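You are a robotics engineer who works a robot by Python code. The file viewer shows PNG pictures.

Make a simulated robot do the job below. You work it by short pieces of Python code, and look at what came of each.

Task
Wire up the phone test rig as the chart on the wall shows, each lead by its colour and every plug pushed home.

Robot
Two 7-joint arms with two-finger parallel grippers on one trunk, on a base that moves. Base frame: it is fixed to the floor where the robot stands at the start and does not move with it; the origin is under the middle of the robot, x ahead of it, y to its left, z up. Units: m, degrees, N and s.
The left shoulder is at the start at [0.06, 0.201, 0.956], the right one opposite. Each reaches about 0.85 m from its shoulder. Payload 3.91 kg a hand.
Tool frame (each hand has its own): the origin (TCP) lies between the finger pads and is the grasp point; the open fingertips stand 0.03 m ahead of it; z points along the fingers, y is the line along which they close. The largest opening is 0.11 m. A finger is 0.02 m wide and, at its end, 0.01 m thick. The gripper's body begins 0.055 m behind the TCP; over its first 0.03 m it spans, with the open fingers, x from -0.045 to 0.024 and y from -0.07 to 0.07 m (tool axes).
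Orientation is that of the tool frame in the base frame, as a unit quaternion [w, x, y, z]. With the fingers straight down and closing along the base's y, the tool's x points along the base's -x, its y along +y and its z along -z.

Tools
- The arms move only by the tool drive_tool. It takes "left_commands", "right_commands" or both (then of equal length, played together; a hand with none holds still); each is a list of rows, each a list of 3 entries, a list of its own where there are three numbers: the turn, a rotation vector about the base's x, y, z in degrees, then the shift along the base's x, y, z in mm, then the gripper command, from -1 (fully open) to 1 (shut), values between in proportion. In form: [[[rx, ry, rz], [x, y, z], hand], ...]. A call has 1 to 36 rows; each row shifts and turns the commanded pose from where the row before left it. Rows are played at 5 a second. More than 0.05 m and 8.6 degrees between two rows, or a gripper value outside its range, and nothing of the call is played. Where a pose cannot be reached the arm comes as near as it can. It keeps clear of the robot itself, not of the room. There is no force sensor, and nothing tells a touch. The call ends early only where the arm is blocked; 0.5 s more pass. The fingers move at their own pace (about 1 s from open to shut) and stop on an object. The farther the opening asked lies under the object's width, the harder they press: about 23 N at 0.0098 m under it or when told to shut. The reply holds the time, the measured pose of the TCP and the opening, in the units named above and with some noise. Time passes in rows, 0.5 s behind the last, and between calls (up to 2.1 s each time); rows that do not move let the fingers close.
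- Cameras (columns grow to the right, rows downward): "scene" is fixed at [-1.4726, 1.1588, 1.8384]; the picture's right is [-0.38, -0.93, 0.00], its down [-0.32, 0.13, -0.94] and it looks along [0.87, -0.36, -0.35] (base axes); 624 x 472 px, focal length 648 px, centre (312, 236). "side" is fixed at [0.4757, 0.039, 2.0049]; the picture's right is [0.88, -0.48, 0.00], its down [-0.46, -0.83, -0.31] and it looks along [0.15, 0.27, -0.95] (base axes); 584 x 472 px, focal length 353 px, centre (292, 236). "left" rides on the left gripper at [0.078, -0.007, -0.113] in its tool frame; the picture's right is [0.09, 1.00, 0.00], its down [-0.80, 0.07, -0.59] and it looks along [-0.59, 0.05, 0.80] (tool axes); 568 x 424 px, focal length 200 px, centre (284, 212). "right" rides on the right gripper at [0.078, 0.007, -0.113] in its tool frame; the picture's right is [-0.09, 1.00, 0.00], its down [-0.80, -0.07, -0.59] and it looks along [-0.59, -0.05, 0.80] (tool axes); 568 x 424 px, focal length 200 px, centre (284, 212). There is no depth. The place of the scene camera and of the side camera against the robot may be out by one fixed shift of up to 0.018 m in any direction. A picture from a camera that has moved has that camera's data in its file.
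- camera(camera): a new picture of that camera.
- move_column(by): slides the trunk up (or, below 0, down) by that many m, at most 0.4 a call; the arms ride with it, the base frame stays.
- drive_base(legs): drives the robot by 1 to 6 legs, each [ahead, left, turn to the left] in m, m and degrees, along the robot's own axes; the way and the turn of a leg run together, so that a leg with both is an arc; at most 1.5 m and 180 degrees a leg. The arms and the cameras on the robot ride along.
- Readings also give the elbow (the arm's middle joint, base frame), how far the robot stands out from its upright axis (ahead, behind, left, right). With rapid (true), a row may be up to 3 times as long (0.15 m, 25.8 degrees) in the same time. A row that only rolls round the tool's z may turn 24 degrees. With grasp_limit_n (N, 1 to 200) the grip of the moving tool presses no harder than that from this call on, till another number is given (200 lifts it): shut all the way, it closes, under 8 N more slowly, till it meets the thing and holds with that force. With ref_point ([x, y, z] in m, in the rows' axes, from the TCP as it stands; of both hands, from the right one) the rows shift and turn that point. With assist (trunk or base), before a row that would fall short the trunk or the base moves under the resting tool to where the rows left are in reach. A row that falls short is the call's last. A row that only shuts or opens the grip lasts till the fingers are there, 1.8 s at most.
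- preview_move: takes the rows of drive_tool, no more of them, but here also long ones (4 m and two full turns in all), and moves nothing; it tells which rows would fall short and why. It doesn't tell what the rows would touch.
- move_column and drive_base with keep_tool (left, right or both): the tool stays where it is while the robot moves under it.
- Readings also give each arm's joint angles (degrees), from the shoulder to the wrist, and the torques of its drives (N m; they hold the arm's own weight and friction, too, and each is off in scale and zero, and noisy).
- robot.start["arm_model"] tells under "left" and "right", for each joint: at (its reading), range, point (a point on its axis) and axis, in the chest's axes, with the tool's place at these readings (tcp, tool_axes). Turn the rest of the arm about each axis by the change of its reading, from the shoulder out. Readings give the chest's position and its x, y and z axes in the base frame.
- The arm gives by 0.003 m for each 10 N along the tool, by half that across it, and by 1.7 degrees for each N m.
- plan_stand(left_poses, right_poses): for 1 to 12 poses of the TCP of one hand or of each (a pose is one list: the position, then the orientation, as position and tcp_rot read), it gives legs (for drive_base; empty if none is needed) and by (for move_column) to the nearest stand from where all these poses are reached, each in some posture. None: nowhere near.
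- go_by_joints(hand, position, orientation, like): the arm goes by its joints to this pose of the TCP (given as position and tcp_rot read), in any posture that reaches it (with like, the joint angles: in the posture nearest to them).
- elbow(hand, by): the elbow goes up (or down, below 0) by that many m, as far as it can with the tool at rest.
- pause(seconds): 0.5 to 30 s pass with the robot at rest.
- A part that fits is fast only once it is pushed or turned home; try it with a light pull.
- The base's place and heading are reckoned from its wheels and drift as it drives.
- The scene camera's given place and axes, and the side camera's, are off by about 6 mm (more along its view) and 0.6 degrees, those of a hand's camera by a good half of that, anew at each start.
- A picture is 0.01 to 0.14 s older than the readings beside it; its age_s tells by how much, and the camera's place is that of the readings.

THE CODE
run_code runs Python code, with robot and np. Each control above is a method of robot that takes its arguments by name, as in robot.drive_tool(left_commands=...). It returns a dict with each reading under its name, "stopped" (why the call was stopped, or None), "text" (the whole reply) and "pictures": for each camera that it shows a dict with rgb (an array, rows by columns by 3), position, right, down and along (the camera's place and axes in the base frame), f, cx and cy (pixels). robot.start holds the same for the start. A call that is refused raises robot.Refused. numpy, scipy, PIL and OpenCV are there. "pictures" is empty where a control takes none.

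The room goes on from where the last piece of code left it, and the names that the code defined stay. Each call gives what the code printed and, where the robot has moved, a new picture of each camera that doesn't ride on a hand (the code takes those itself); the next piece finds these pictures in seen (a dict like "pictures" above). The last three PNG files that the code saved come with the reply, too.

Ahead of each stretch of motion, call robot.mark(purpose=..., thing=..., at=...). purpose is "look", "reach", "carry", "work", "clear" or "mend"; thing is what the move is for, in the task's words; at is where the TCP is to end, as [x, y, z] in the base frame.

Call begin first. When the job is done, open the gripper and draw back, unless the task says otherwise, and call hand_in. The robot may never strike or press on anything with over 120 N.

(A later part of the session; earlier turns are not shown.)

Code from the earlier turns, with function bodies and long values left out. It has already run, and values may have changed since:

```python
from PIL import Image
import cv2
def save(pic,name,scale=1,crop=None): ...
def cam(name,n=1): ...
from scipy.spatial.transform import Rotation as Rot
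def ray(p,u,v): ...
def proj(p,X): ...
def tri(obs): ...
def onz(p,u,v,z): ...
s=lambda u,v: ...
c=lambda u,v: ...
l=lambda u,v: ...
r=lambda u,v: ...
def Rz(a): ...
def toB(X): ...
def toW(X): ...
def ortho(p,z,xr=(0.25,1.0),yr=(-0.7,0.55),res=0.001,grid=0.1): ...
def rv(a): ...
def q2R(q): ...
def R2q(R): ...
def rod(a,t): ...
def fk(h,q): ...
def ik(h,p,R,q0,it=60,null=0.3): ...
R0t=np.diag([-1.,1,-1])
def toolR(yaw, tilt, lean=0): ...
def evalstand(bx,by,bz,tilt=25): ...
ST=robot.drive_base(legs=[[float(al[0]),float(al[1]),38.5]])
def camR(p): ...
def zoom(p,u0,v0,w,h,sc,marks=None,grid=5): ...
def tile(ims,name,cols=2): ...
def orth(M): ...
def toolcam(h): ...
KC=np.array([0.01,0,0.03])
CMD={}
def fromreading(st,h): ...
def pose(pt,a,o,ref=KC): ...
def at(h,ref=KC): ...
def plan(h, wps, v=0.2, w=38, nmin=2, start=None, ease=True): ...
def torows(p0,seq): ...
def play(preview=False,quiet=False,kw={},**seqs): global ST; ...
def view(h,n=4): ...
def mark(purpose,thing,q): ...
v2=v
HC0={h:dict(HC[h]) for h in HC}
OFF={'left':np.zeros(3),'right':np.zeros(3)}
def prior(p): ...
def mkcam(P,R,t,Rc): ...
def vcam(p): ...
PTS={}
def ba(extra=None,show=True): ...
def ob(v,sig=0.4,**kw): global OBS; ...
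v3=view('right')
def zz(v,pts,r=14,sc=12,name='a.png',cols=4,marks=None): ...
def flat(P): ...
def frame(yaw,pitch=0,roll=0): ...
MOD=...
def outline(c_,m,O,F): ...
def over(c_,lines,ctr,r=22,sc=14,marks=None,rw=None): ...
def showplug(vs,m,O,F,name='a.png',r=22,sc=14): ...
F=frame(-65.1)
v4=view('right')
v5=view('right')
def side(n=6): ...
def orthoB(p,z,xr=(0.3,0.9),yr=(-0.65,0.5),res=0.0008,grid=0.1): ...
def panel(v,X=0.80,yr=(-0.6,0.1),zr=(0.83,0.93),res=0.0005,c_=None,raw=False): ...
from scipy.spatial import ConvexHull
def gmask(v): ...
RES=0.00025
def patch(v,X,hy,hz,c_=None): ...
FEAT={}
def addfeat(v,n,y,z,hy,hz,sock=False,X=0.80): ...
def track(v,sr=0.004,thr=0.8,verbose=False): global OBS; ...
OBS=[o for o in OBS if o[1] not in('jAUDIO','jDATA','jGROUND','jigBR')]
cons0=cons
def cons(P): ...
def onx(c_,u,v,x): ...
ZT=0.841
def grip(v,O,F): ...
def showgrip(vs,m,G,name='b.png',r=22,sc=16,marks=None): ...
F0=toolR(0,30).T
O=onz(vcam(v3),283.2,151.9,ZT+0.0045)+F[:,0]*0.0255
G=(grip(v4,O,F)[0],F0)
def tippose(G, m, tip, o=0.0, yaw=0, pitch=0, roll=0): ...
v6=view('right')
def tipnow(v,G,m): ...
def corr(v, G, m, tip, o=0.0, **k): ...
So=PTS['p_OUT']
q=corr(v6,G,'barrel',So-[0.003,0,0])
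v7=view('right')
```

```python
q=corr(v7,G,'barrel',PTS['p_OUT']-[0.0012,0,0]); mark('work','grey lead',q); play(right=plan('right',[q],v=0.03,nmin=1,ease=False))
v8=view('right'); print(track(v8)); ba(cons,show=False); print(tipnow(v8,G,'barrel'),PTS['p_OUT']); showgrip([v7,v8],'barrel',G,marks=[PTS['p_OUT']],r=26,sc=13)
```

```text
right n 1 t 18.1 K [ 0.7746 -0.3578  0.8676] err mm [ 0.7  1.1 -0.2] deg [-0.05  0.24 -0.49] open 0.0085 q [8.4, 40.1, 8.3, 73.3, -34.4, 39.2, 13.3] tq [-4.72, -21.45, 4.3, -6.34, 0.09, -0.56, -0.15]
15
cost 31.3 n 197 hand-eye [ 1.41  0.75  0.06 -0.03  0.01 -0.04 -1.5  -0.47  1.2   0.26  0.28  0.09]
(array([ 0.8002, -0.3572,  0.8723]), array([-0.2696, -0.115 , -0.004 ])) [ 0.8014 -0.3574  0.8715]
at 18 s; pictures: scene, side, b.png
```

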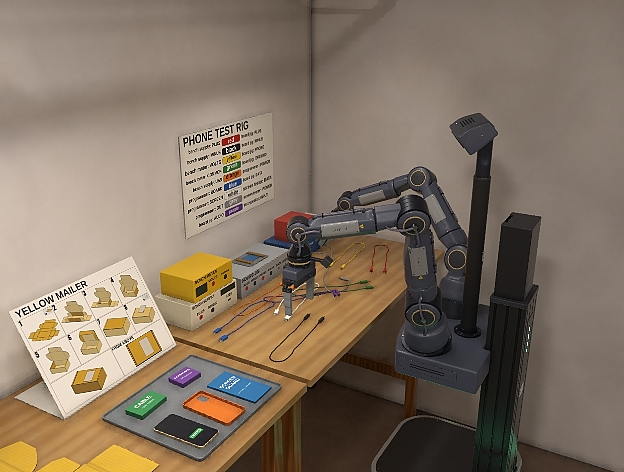

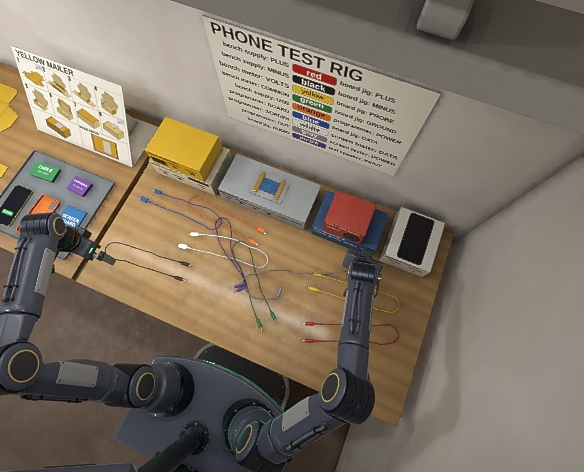

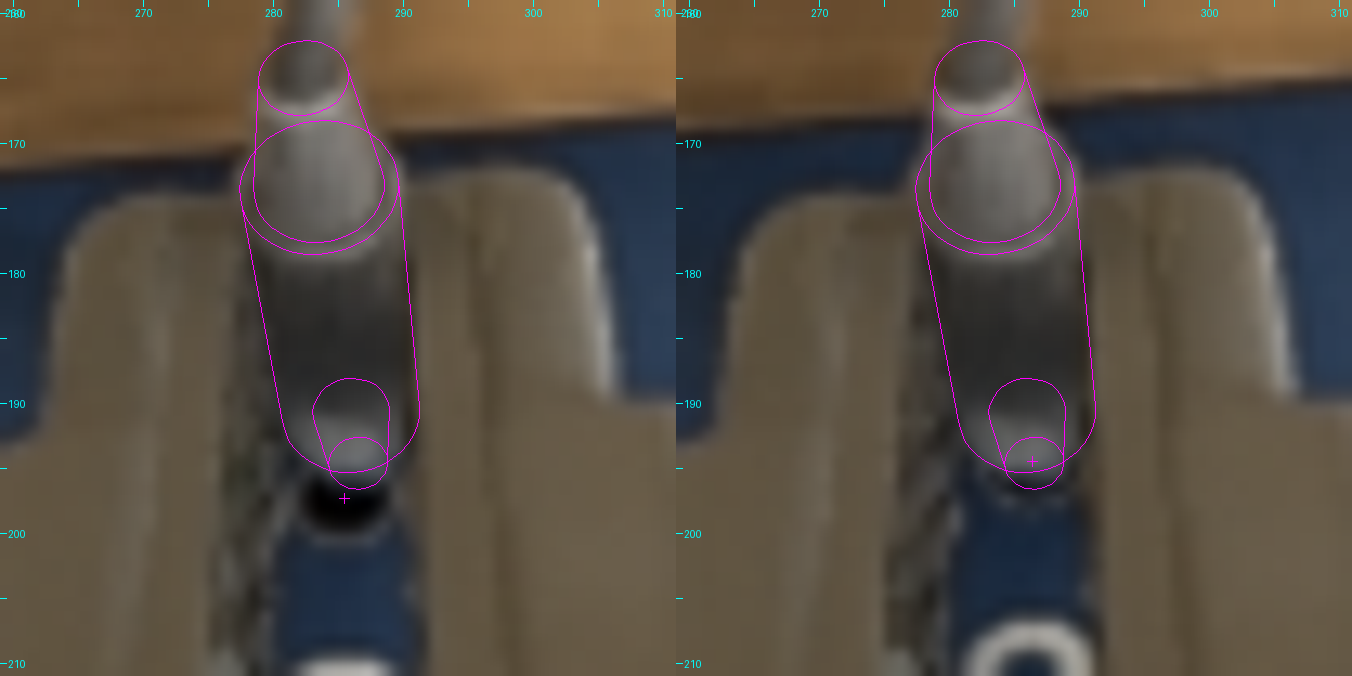

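```python
def shift(h,d,o=None):
    q=dict(CMD[h]); q['p']=q['p']+np.array(d); 
    if o is not None: q['o']=o
    return q
q=shift('right',[0.0095,-0.0001,-0.0005]); mark('work','grey lead',q); play(right=plan('right',[q],v=0.02,nmin=3,ease=False))
v9=view('right'); print(track(v9)); ba(cons,show=False); print(tipnow(v9,G,'barrel'),PTS['p_OUT']); showgrip([v8,v9],'barrel',G,marks=[PTS['p_OUT']],r=26,sc=13)
for v in [v5,v6,v7,v8,v9]: print((v['pose'][0]-v['cmd']['p'])*1000,np.degrees(Rot.from_matrix(v['pose'][1]@toolR(*v['cmd']['a']).T).as_rotvec()))
```

```text
right n 3 t 19.2 K [ 0.7841 -0.3579  0.8671] err mm [-5.4  0.7  0.8] deg [ 0.08  0.7  -0.39] open 0.0085 q [8.3, 41.3, 8.6, 71.1, -34.1, 40.7, 12.6] tq [-5.54, -20.67, 4.5, -7.78, -0.08, -1.58, -0.14]
15
cost 38.3 n 227 hand-eye [ 1.41  0.75  0.06 -0.03  0.01 -0.04 -1.46 -0.48  1.05  0.26  0.3   0.08]
(array([ 0.8054, -0.3574,  0.8721]), array([-0.2661, -0.4685,  0.0023])) [ 0.8017 -0.3576  0.8714]
[ 0.7516 -2.8051 -1.5333] [ 0.129   0.0754 -0.1261]
[-0.5101 -0.7419  0.3565] [ 0.0582  0.0642 -0.1778]
[-0.5885  0.4627 -0.5222] [ 0.08    0.0849 -0.1648]
[-0.5024  0.7391  0.2734] [ 0.0102  0.115  -0.2688]
[-4.9766  0.7905  0.9682] [ 0.0034  0.4685 -0.2661]
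at 19 s; pictures: scene, side, b.png
```

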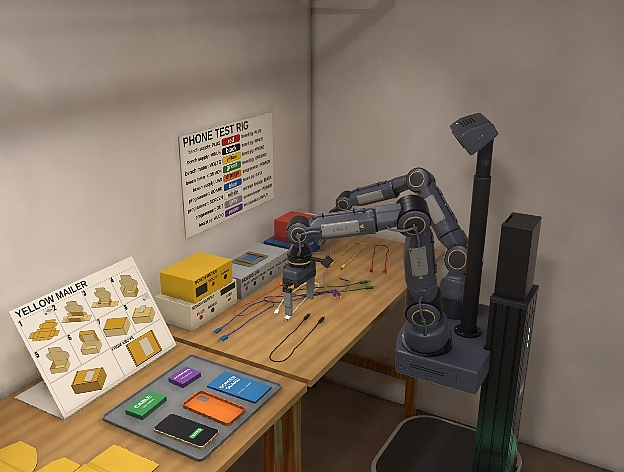

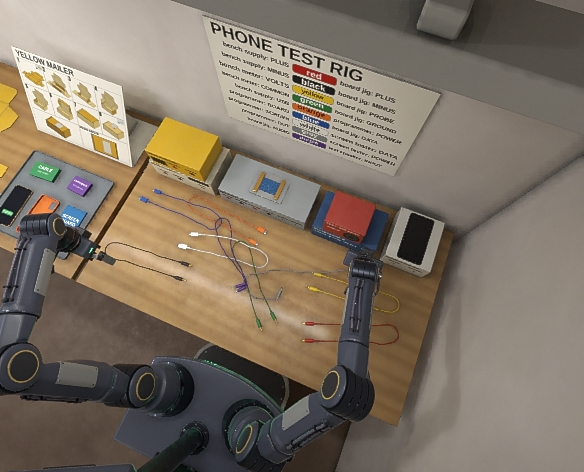

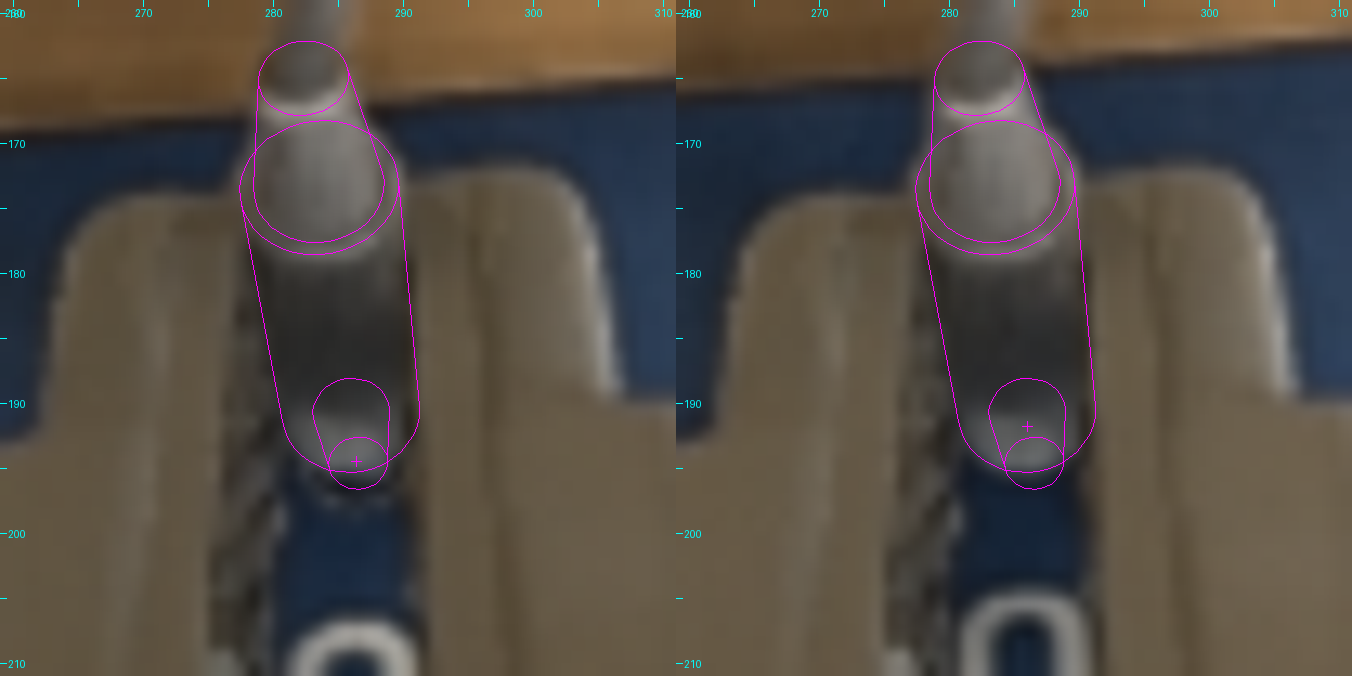

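```python
def prior(p):
    h=p['h'];P,R=fromreading(p['st'],h); Rc=orth(np.stack([p['right'],p['down'],p['along']],1))@HC0[h]['R'].T
    Rm=toolR(*p['cmd']['a']); Pc=p['position']-Rc@HC0[h]['t']
    if p.get('touch'): return (P+Pc)/2,orth(R+Rc)
    return (P+Pc+(p['cmd']['p']+OFF[h]))/3, orth(R+Rc)
v9['touch']=True
q=shift('right',[0.006,0,-0.0004]); mark('work','grey lead',q); play(right=plan('right',[q],v=0.02,nmin=2,ease=False))
v10=view('right'); v10['touch']=True; print(track(v10)); ba(cons,show=False)
for v in [v8,v9,v10]: print(tipnow(v,G,'barrel')[0]-PTS['p_OUT'],(v['pose'][0]-v['cmd']['p'])*1000,np.degrees(Rot.from_matrix(v['pose'][1]@toolR(*v['cmd']['a']).T).as_rotvec()))
showgrip([v9,v10],'barrel',G,marks=[PTS['p_OUT']],r=26,sc=13)
```

```text
right n 2 t 20.0 K [ 0.7901 -0.3579  0.8667] err mm [-7.3 -0.6  1.9] deg [ 0.09  0.81 -0.27] open 0.0085 q [9.3, 42.2, 10.5, 69.5, -35.3, 42.0, 12.8] tq [-4.86, -20.46, 4.35, -8.51, -0.26, -2.13, -0.12]
15
cost 33.2 n 257 hand-eye [ 1.41  0.75  0.06 -0.03  0.01 -0.04 -1.61 -0.48  1.12  0.28  0.33  0.04]
[-0.0015  0.0002  0.001 ] [-0.8967  0.673   0.2087] [ 0.019   0.1797 -0.372 ]
[0.0033 0.0002 0.001 ] [-5.3334  0.7026  0.9839] [ 0.0163  0.6959 -0.3645]
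[0.0076 0.0001 0.0007] [-6.9736  0.6205  1.2156] [ 0.092   0.8353 -0.3354]
at 20 s; pictures: scene, side, b.png
```

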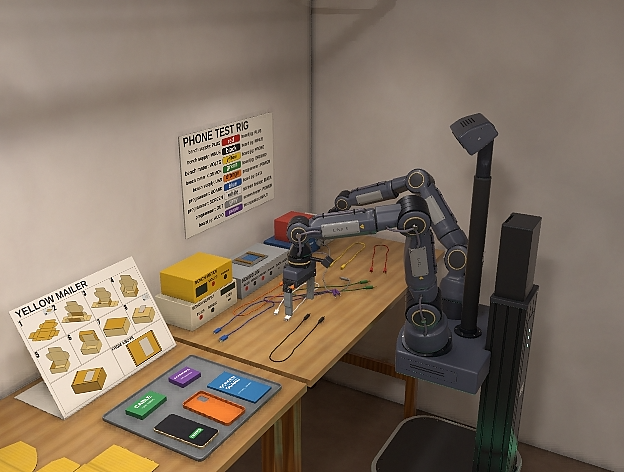

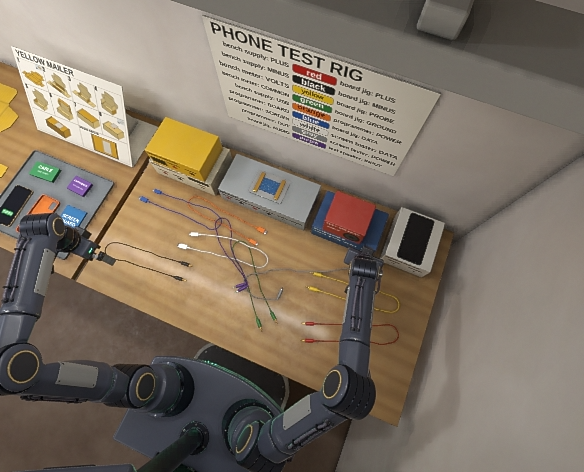

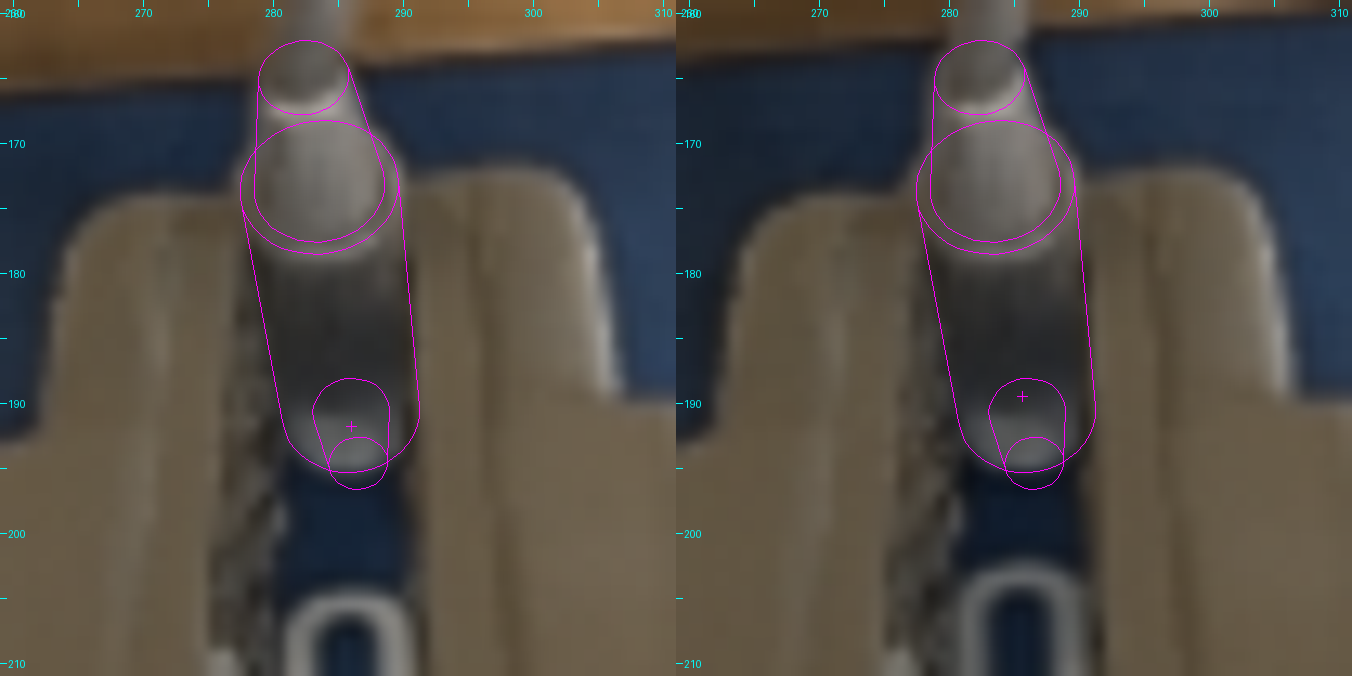

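```python
q=shift('right',[0.005,0,-0.0002]); mark('work','grey lead',q); play(right=plan('right',[q],v=0.02,nmin=1,ease=False))
v11=view('right'); v11['touch']=True; print(track(v11)); ba(cons,show=False)
for v in [v8,v9,v10,v11]: print(tipnow(v,G,'barrel')[0]-PTS['p_OUT'],(v['pose'][0]-v['cmd']['p'])*1000,np.degrees(Rot.from_matrix(v['pose'][1]@toolR(*v['cmd']['a']).T).as_rotvec()))
showgrip([v10,v11],'barrel',G,marks=[PTS['p_OUT']],r=26,sc=13)
print([(o[1],(proj(vcam(v11),PTS[o[1]])-o[2:4]).round(2)) for o in OBS if o[0]==v11['id']])
```

```text
right n 2 t 20.7 K [ 0.7951 -0.3579  0.8665] err mm [-11.2   0.8   0.5] deg [ 0.11  1.54 -0.31] open 0.0086 q [9.3, 42.8, 10.7, 68.3, -34.9, 43.4, 12.2] tq [-5.76, -21.15, 4.71, -11.02, -0.56, -3.53, -0.12]
15
cost 33.6 n 287 hand-eye [ 1.41  0.75  0.06 -0.03  0.01 -0.04 -1.6  -0.48  1.1   0.28  0.33  0.04]
[-0.0015  0.0002  0.001 ] [-0.8527  0.6674  0.1883] [ 0.0202  0.1811 -0.3711]
[0.0033 0.0002 0.001 ] [-5.2888  0.6973  0.9633] [ 0.0174  0.6974 -0.3634]
[0.0076 0.0001 0.0007] [-6.9283  0.6155  1.1949] [ 0.093   0.8368 -0.3342]
[ 0.008   0.0001 -0.0001] [-11.1846   0.5592   0.9945] [ 0.115   1.5739 -0.2635]
[('p_POWER', array([-0.05,  0.04])), ('p_BOARD', array([-0.07,  0.06])), ('p_po', array([ 0.01, -0.03])), ('p_er', array([ 0.03, -0.01])), ('p_bo', array([0.03, 0.  ])), ('p_rd', array([ 0.01, -0.01])), ('p_sc', array([ 0.02, -0.01])), ('t_DATA', array([0.04, 0.  ])), ('t_POWER', array([0.03, 0.01])), ('t_da', array([-0.02, -0.03])), ('t_ta', array([-0.02,  0.02])), ('t_po', array([-0.02,  0.01])), ('t_er', array([-0.02, -0.01])), ('p_SCREEN', array([0.  , 0.01])), ('p_ee', array([-0.02,  0.  ]))]
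at 21 s; pictures: scene, side, b.png
```

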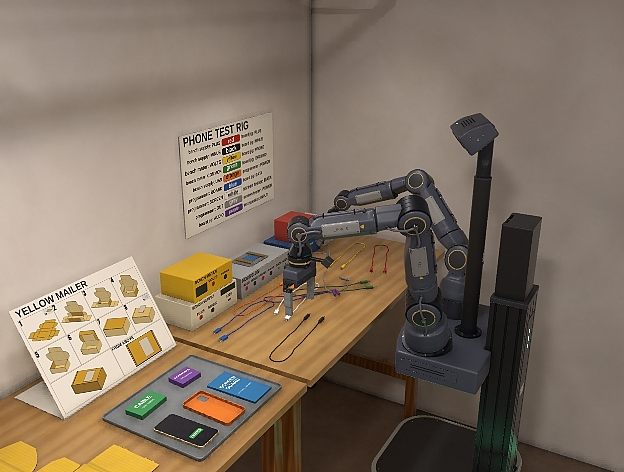

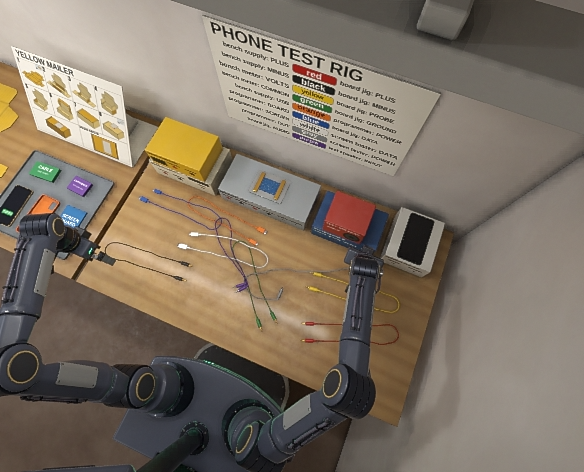

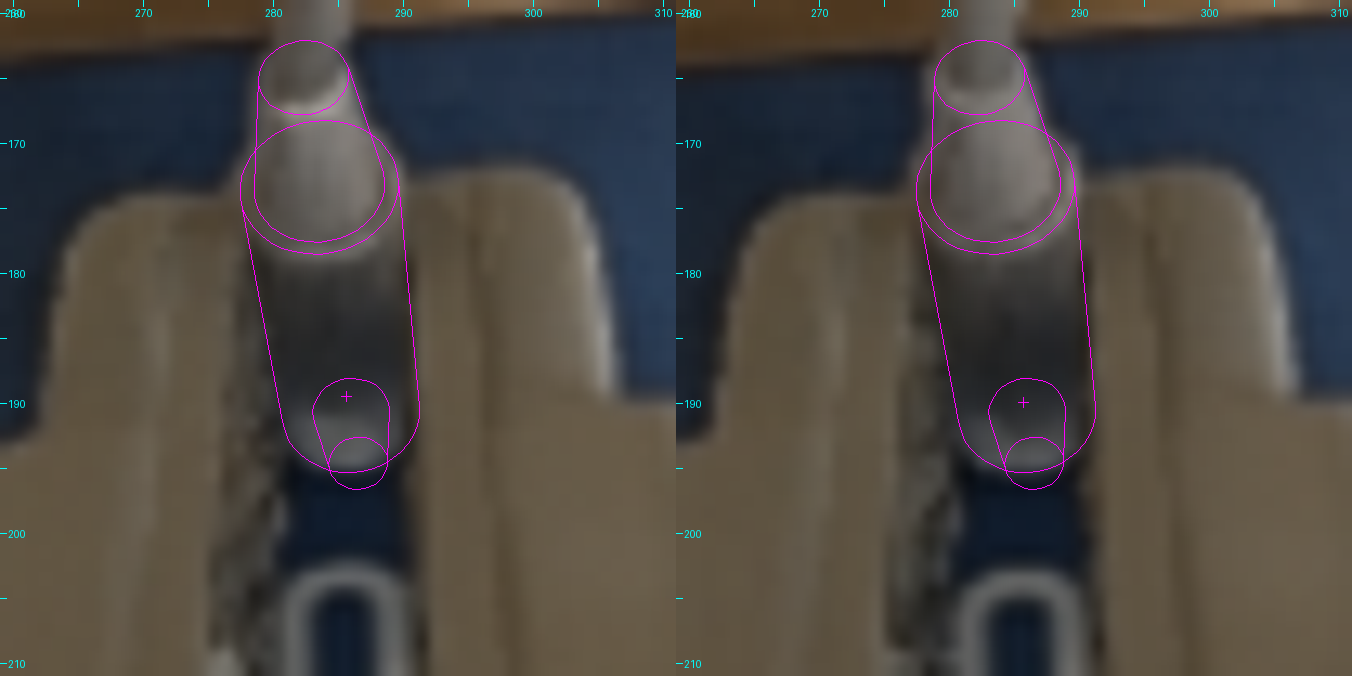

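```python
S=side(); orthoB(S,0.845,xr=(0.38,0.8),yr=(-0.35,0.28),res=0.00045,grid=0.05).save('a.png')
vl=view('left'); save(vl,'c.png',7,(0,90,180,260))
```

```text
at 21 s; pictures: a.png, c.png
```

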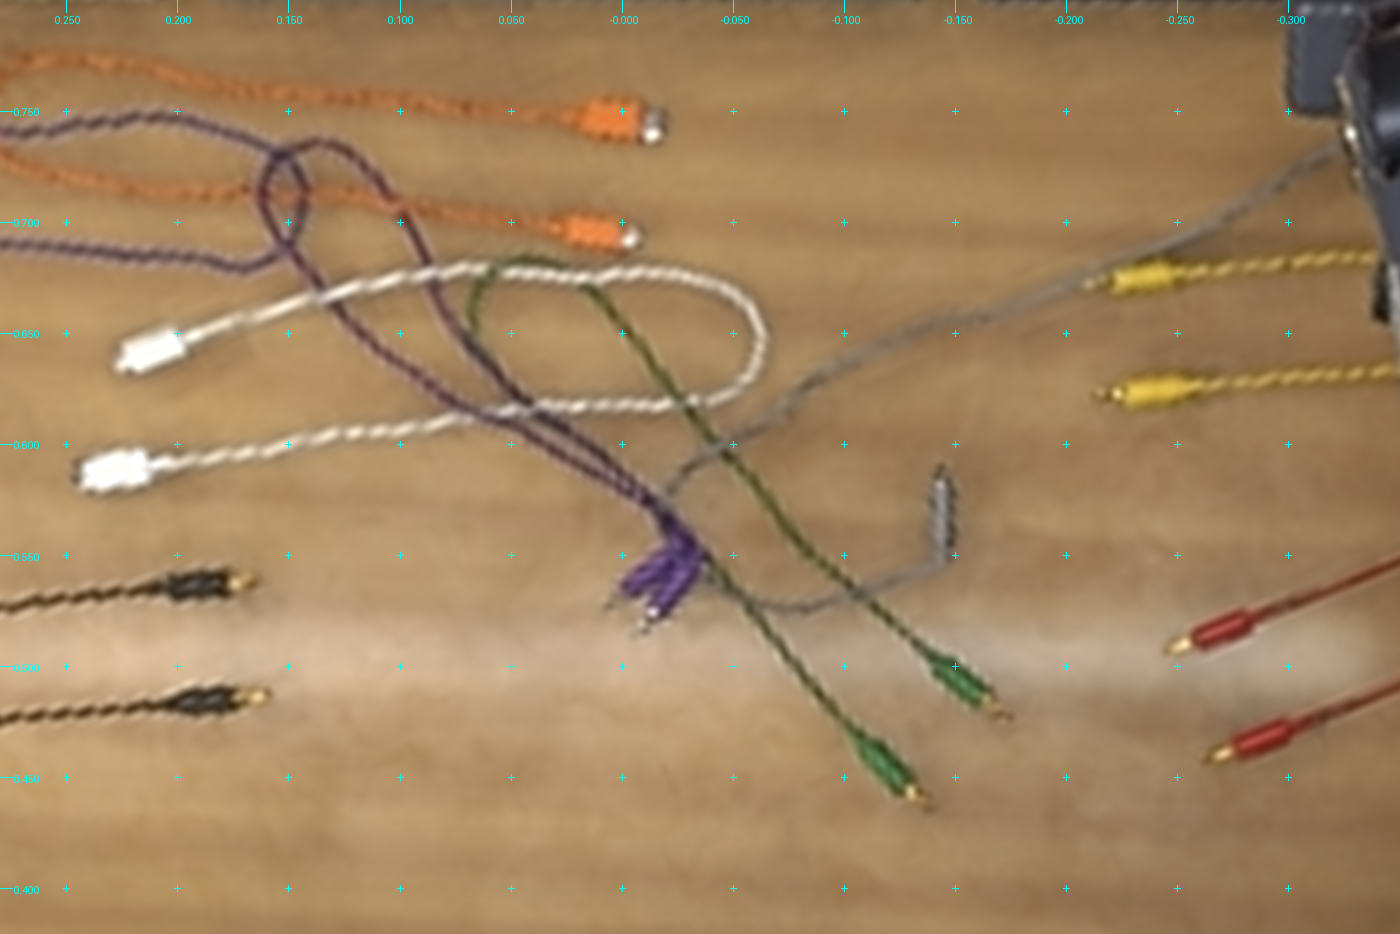

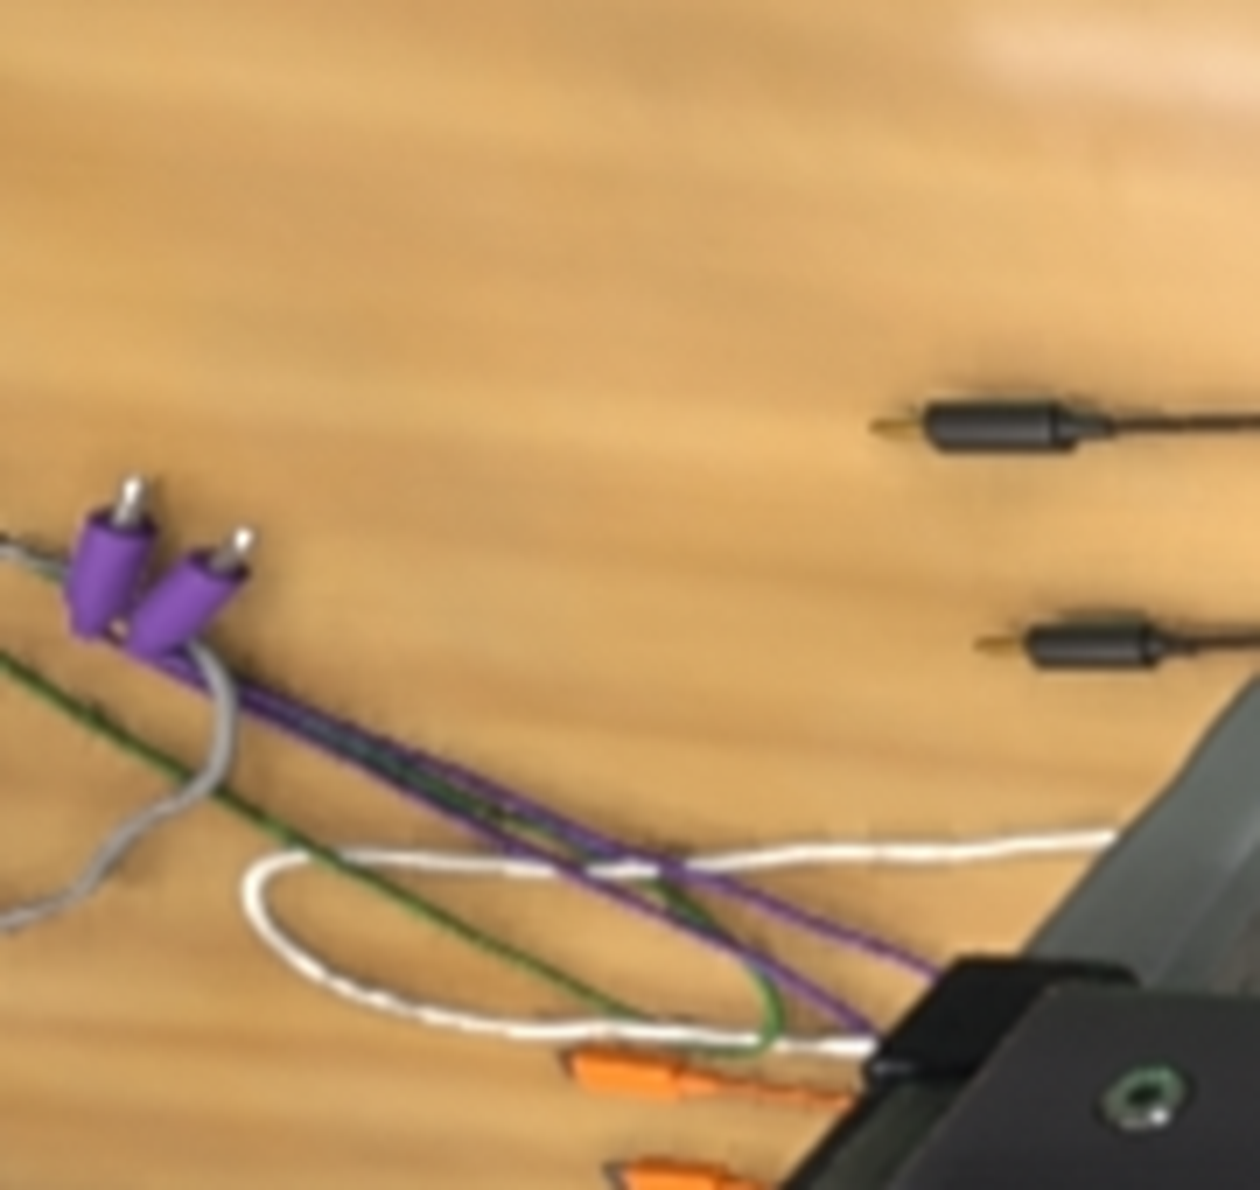

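```python
def release(h,back,o=0.024):
    q=shift(h,[-back,0,0.0008]); return [q,dict(q,o=o)]
def away(h,start,q,v=0.2,up=0.035,mids=[]):
    K=start['p']+toolR(*start['a'])@KC
    return plan(h,[dict(pose(K+[-0.02,0,up],start['a'],start['o']),v=0.12)]+mids+[q],v=v,start=start)
rel=release('right',0.0105); robot.mark(purpose='clear',thing='grey lead',at=list(toW(rel[-1]['p']))); play(right=rel)
v12=view('right')
q=pose([0.556,-0.144,ZT+0.035],[0,30],0.03); mark('reach','grey lead',q)
play(right=away('right',CMD['right'],q,mids=[pose([0.64,-0.22,0.91],[0,30],0.028)]))
v13=view('right'); track(v12); v12['touch']=True; print(track(v13,verbose=True)); ba(cons,show=False)
save(v13,'a.png',2.5); showgrip([v11,v12],'barrel',G,marks=[PTS['p_OUT']],r=26,sc=13); zoom(v13,244,110,80,80,12).save('c.png')
```

```text
right n 2 t 21.5 K [ 0.7846 -0.3579  0.8673] err mm [-1.9  2.2 -0.2] deg [ 0.07  0.17 -0.09] open 0.0245 q [9.2, 41.6, 10.1, 70.7, -35.6, 40.6, 13.3] tq [-4.38, -22.45, 3.72, -6.2, 0.03, -0.46, -0.1]
right n 11 t 24.4 K [ 0.556 -0.144  0.876] err mm [-0.5  1.3 -1.5] deg [-0.21  0.23  0.1 ] open 0.0295 q [-27.9, 23.4, 4.0, 116.9, -60.3, 38.3, 74.5] tq [-2.67, -11.71, 2.33, -5.95, -0.23, -0.24, -0.07]
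15 [('t_POWER', 1.0, [0.6, -0.0]), ('t_po', 0.88, [0.7, 0.2]), ('t_er', 0.89, [0.3, 0.0])]
3
cost 34.5 n 323 hand-eye [ 1.41  0.75  0.06 -0.03  0.01 -0.04 -1.58 -0.39  1.08  0.3   0.33  0.06]
at 25 s; pictures: scene, side, a.png, b.png, c.png
```

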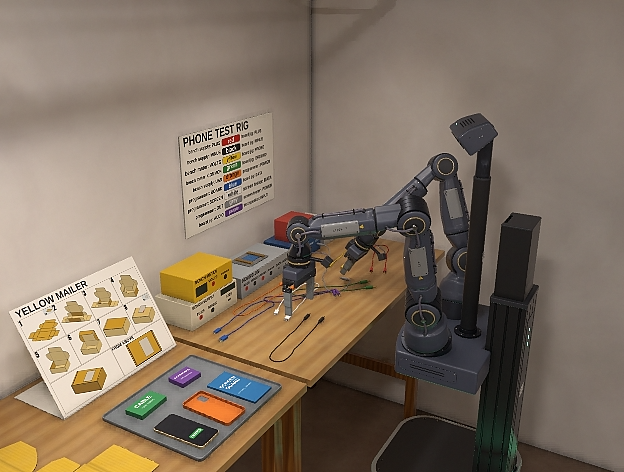

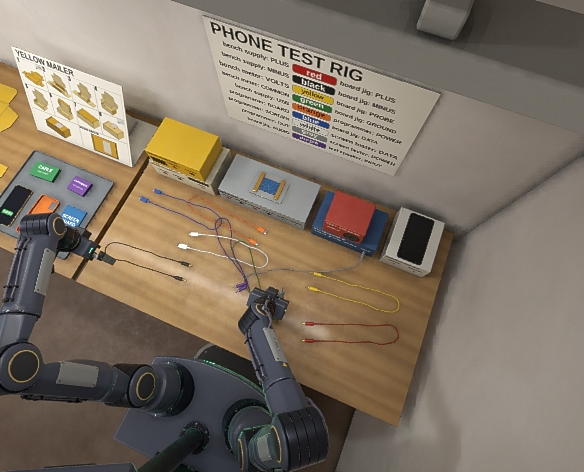

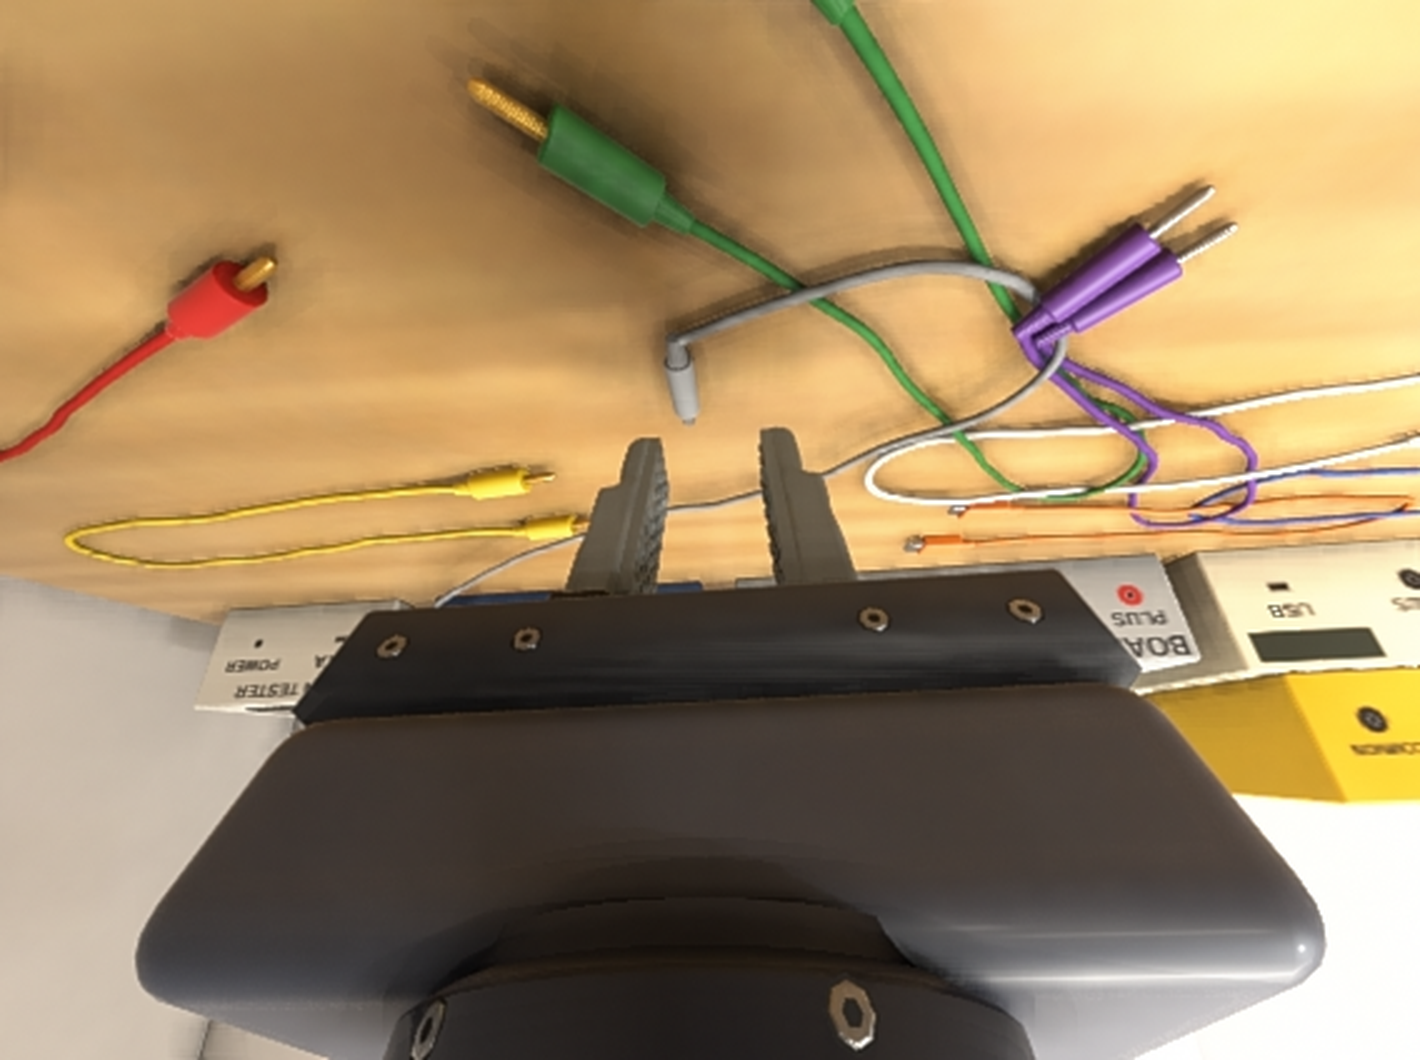

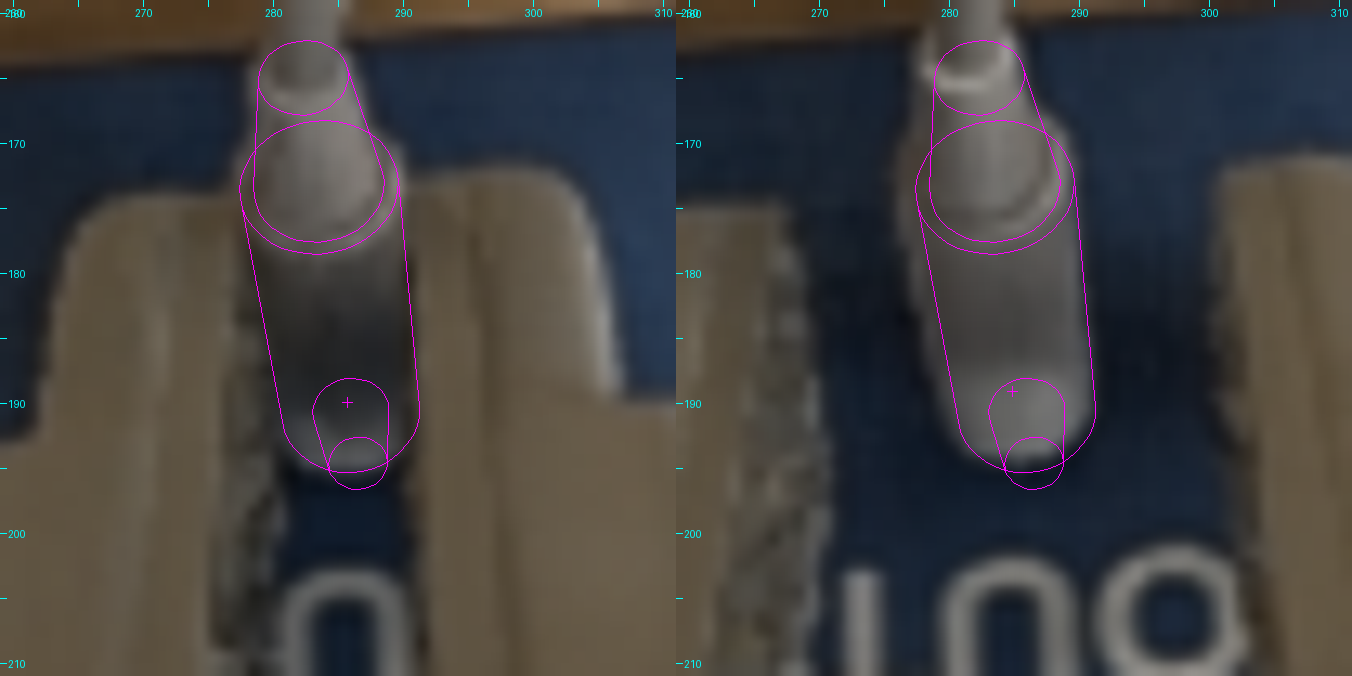

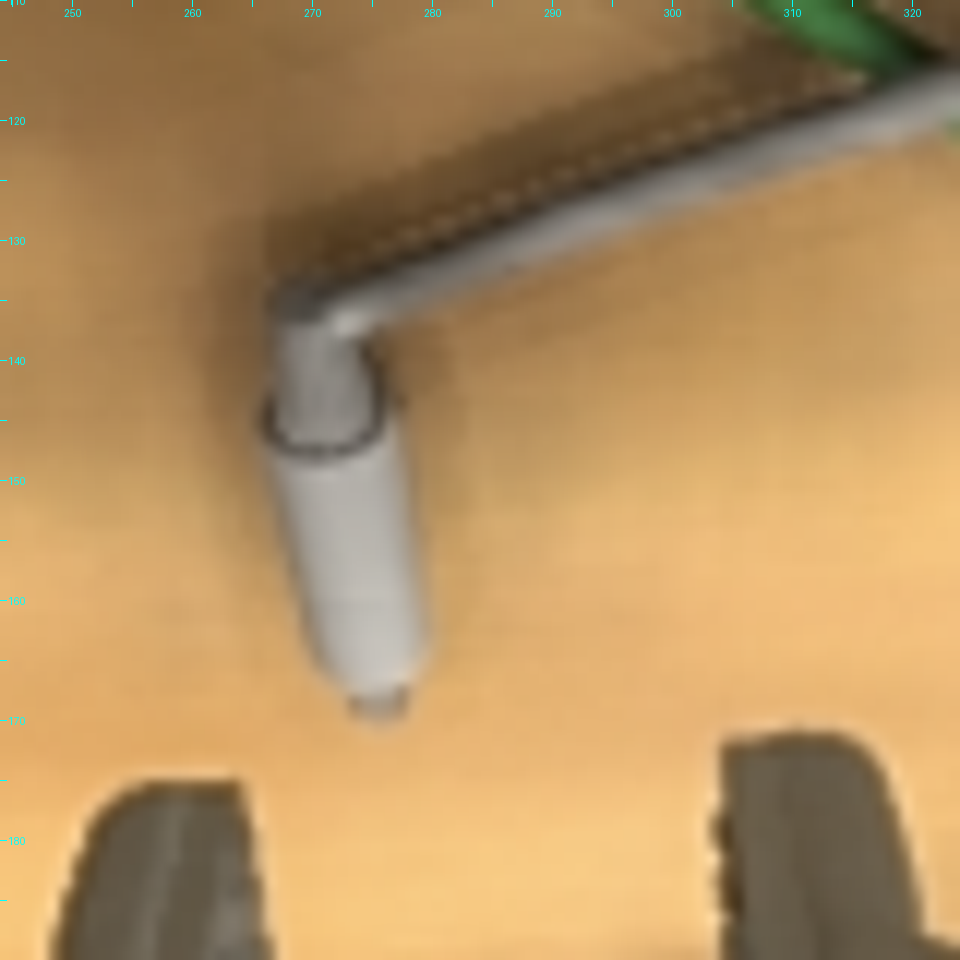

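```python
def plugfrom(v,m,rear,front,z=None):
    c_=vcam(v); z=z or ZT+MOD[m]['r']; a_=onz(c_,*rear,z); b_=onz(c_,*front,z); d_=b_-a_; yaw=np.degrees(np.arctan2(d_[1],d_[0])); F=frame(yaw)
    O=(a_+b_)/2+F[:,0]*MOD[m]['L']/2; print('len',np.linalg.norm(d_).round(4),'yaw',round(yaw,1),'O',O); return O,F,yaw
def grab(v,O,yaw,thing,back=0.021,o=0.022,clear=0.0003,tilt=30,lean=0,dy=0):
    h=v['h'];F=frame(yaw); K=O-back*F[:,0]+dy*F[:,1];K[2]=ZT+clear
    P,R=v['pose'] if 'pose' in v else prior(v); off=(P+R@KC)-(v['cmd']['p']+toolR(*v['cmd']['a'])@KC)
    yaw=CMD[h]['a'][0]+(yaw-CMD[h]['a'][0]+180)%360-180
    q=pose(K-off*0.6,[yaw,tilt,lean],o); mark('reach',thing,q)
    mid=pose(K-off*0.6+[0,0,0.012],[yaw,tilt,lean],o)
    seq=plan(h,[mid,dict(q,v=0.05)],v=0.09); play(**{h:seq+[dict(q,o=0.0)]})
    w=view(h); w['touch']=True; return w
O,F,yaw=plugfrom(v13,'barrel',(271.2,144.3),(274.9,163.6)); showplug([v13],'barrel',O,F)
v14=grab(v13,O,yaw,'grey lead')
G=(KC+F0@[0.021,-0.0002,0.0042],F0); showgrip([v14],'barrel',G)
```

```text
len 0.0257 yaw -0.0 O [ 0.5807 -0.153   0.8455]
right n 5 t 26.8 K [ 0.5601 -0.1534  0.8419] err mm [-1.1  2.1 -1.6] deg [-0.27  0.4   0.05] open 0.0087 q [-27.6, 26.8, 0.4, 119.2, -67.4, 32.8, 80.8] tq [-2.65, -12.5, 2.32, -5.34, -0.21, -0.18, -0.05]
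at 27 s; pictures: scene, side, a.png, b.png
```

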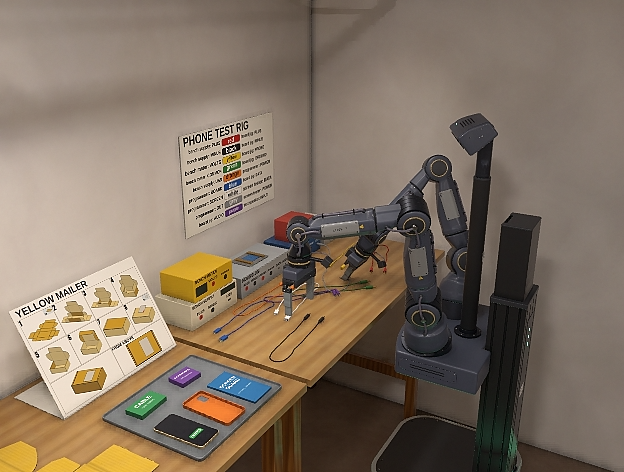

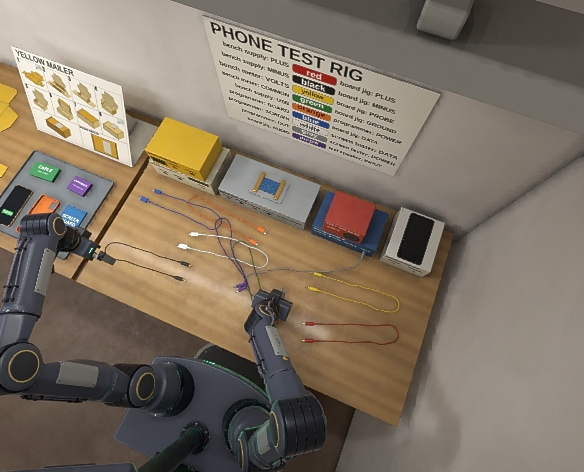

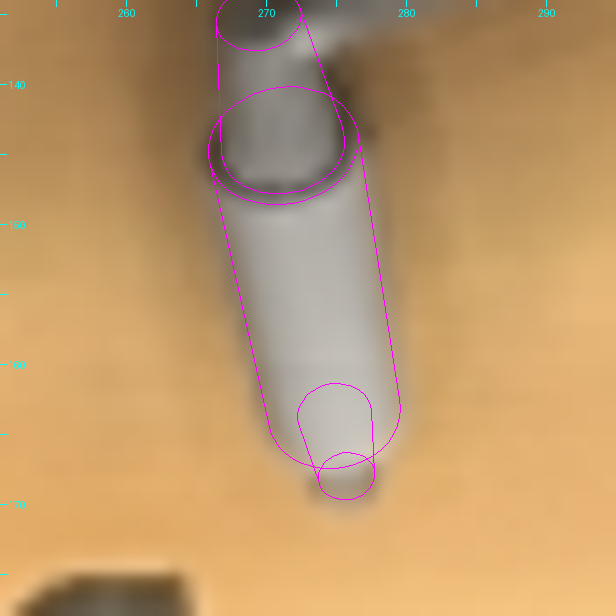

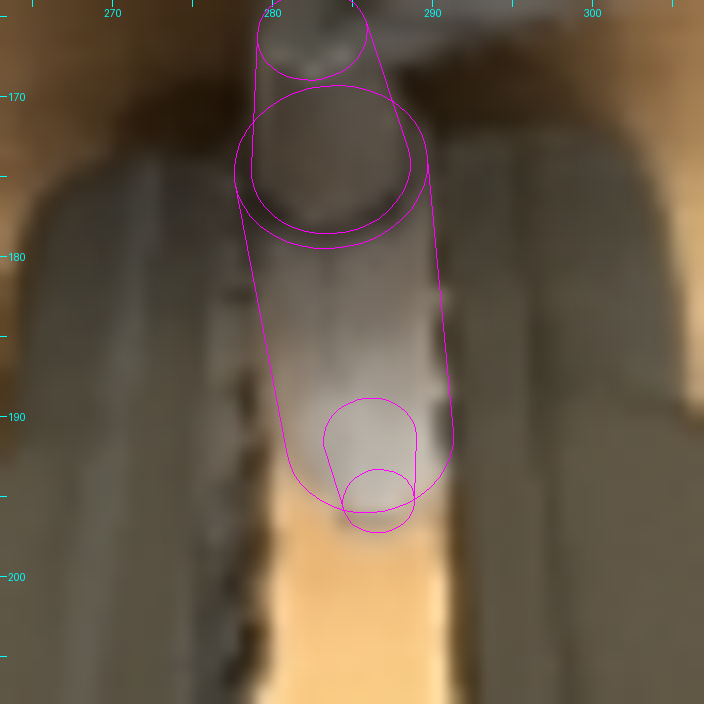

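```python
G=(KC+F0@[0.0205,-0.0002,0.0042],F0)
K0=at('right')
q=tippose(G,'barrel',PTS['t_POWER']+[-0.016,0,0.001]); mark('carry','grey lead',q)
seq=plan('right',[pose(K0+[0,-0.015,0.05],[0,30],0),pose([0.63,-0.33,0.94],[0,30],0),pose([0.715,-0.50,0.895],[0,30],0),dict(q,v=0.1)],v=0.17); play(preview=True,right=seq)
play(right=seq); print(toB(ST['right_elbow']))
v15=view('right'); print(track(v15)); ba(cons,show=False); print(tipnow(v15,G,'barrel'),PTS['t_POWER']); showgrip([v15],'barrel',G,marks=[PTS['t_POWER']],r=26,sc=13); save(v15,'a.png',2.5)
S=side(); orthoB(S,0.845,xr=(0.38,0.82),yr=(-0.55,0.3),res=0.0006,grid=0.05).save('c.png')
```

```text
17 every row is in reach
right n 17 t 30.7 K [ 0.7581 -0.5267  0.8678] err mm [-2.2  1.8 -1.5] deg [-0.06 -0.02 -0.34] open 0.0087 q [24.4, 39.4, 5.8, 62.9, -14.0, 43.1, -18.9] tq [-4.3, -24.97, 2.88, -6.39, 0.07, -0.58, -0.02]
[ 0.3552 -0.455   1.1702]
5
cost 37.8 n 333 hand-eye [ 1.41  0.75  0.06 -0.03  0.01 -0.04 -1.49 -0.5   0.93  0.28  0.33  0.04]
(array([ 0.7839, -0.526 ,  0.8717]), array([-0.2873,  0.0589, -0.1218])) [ 0.8021 -0.5275  0.8708]
at 31 s; pictures: scene, side, b.png, a.png, c.png
```

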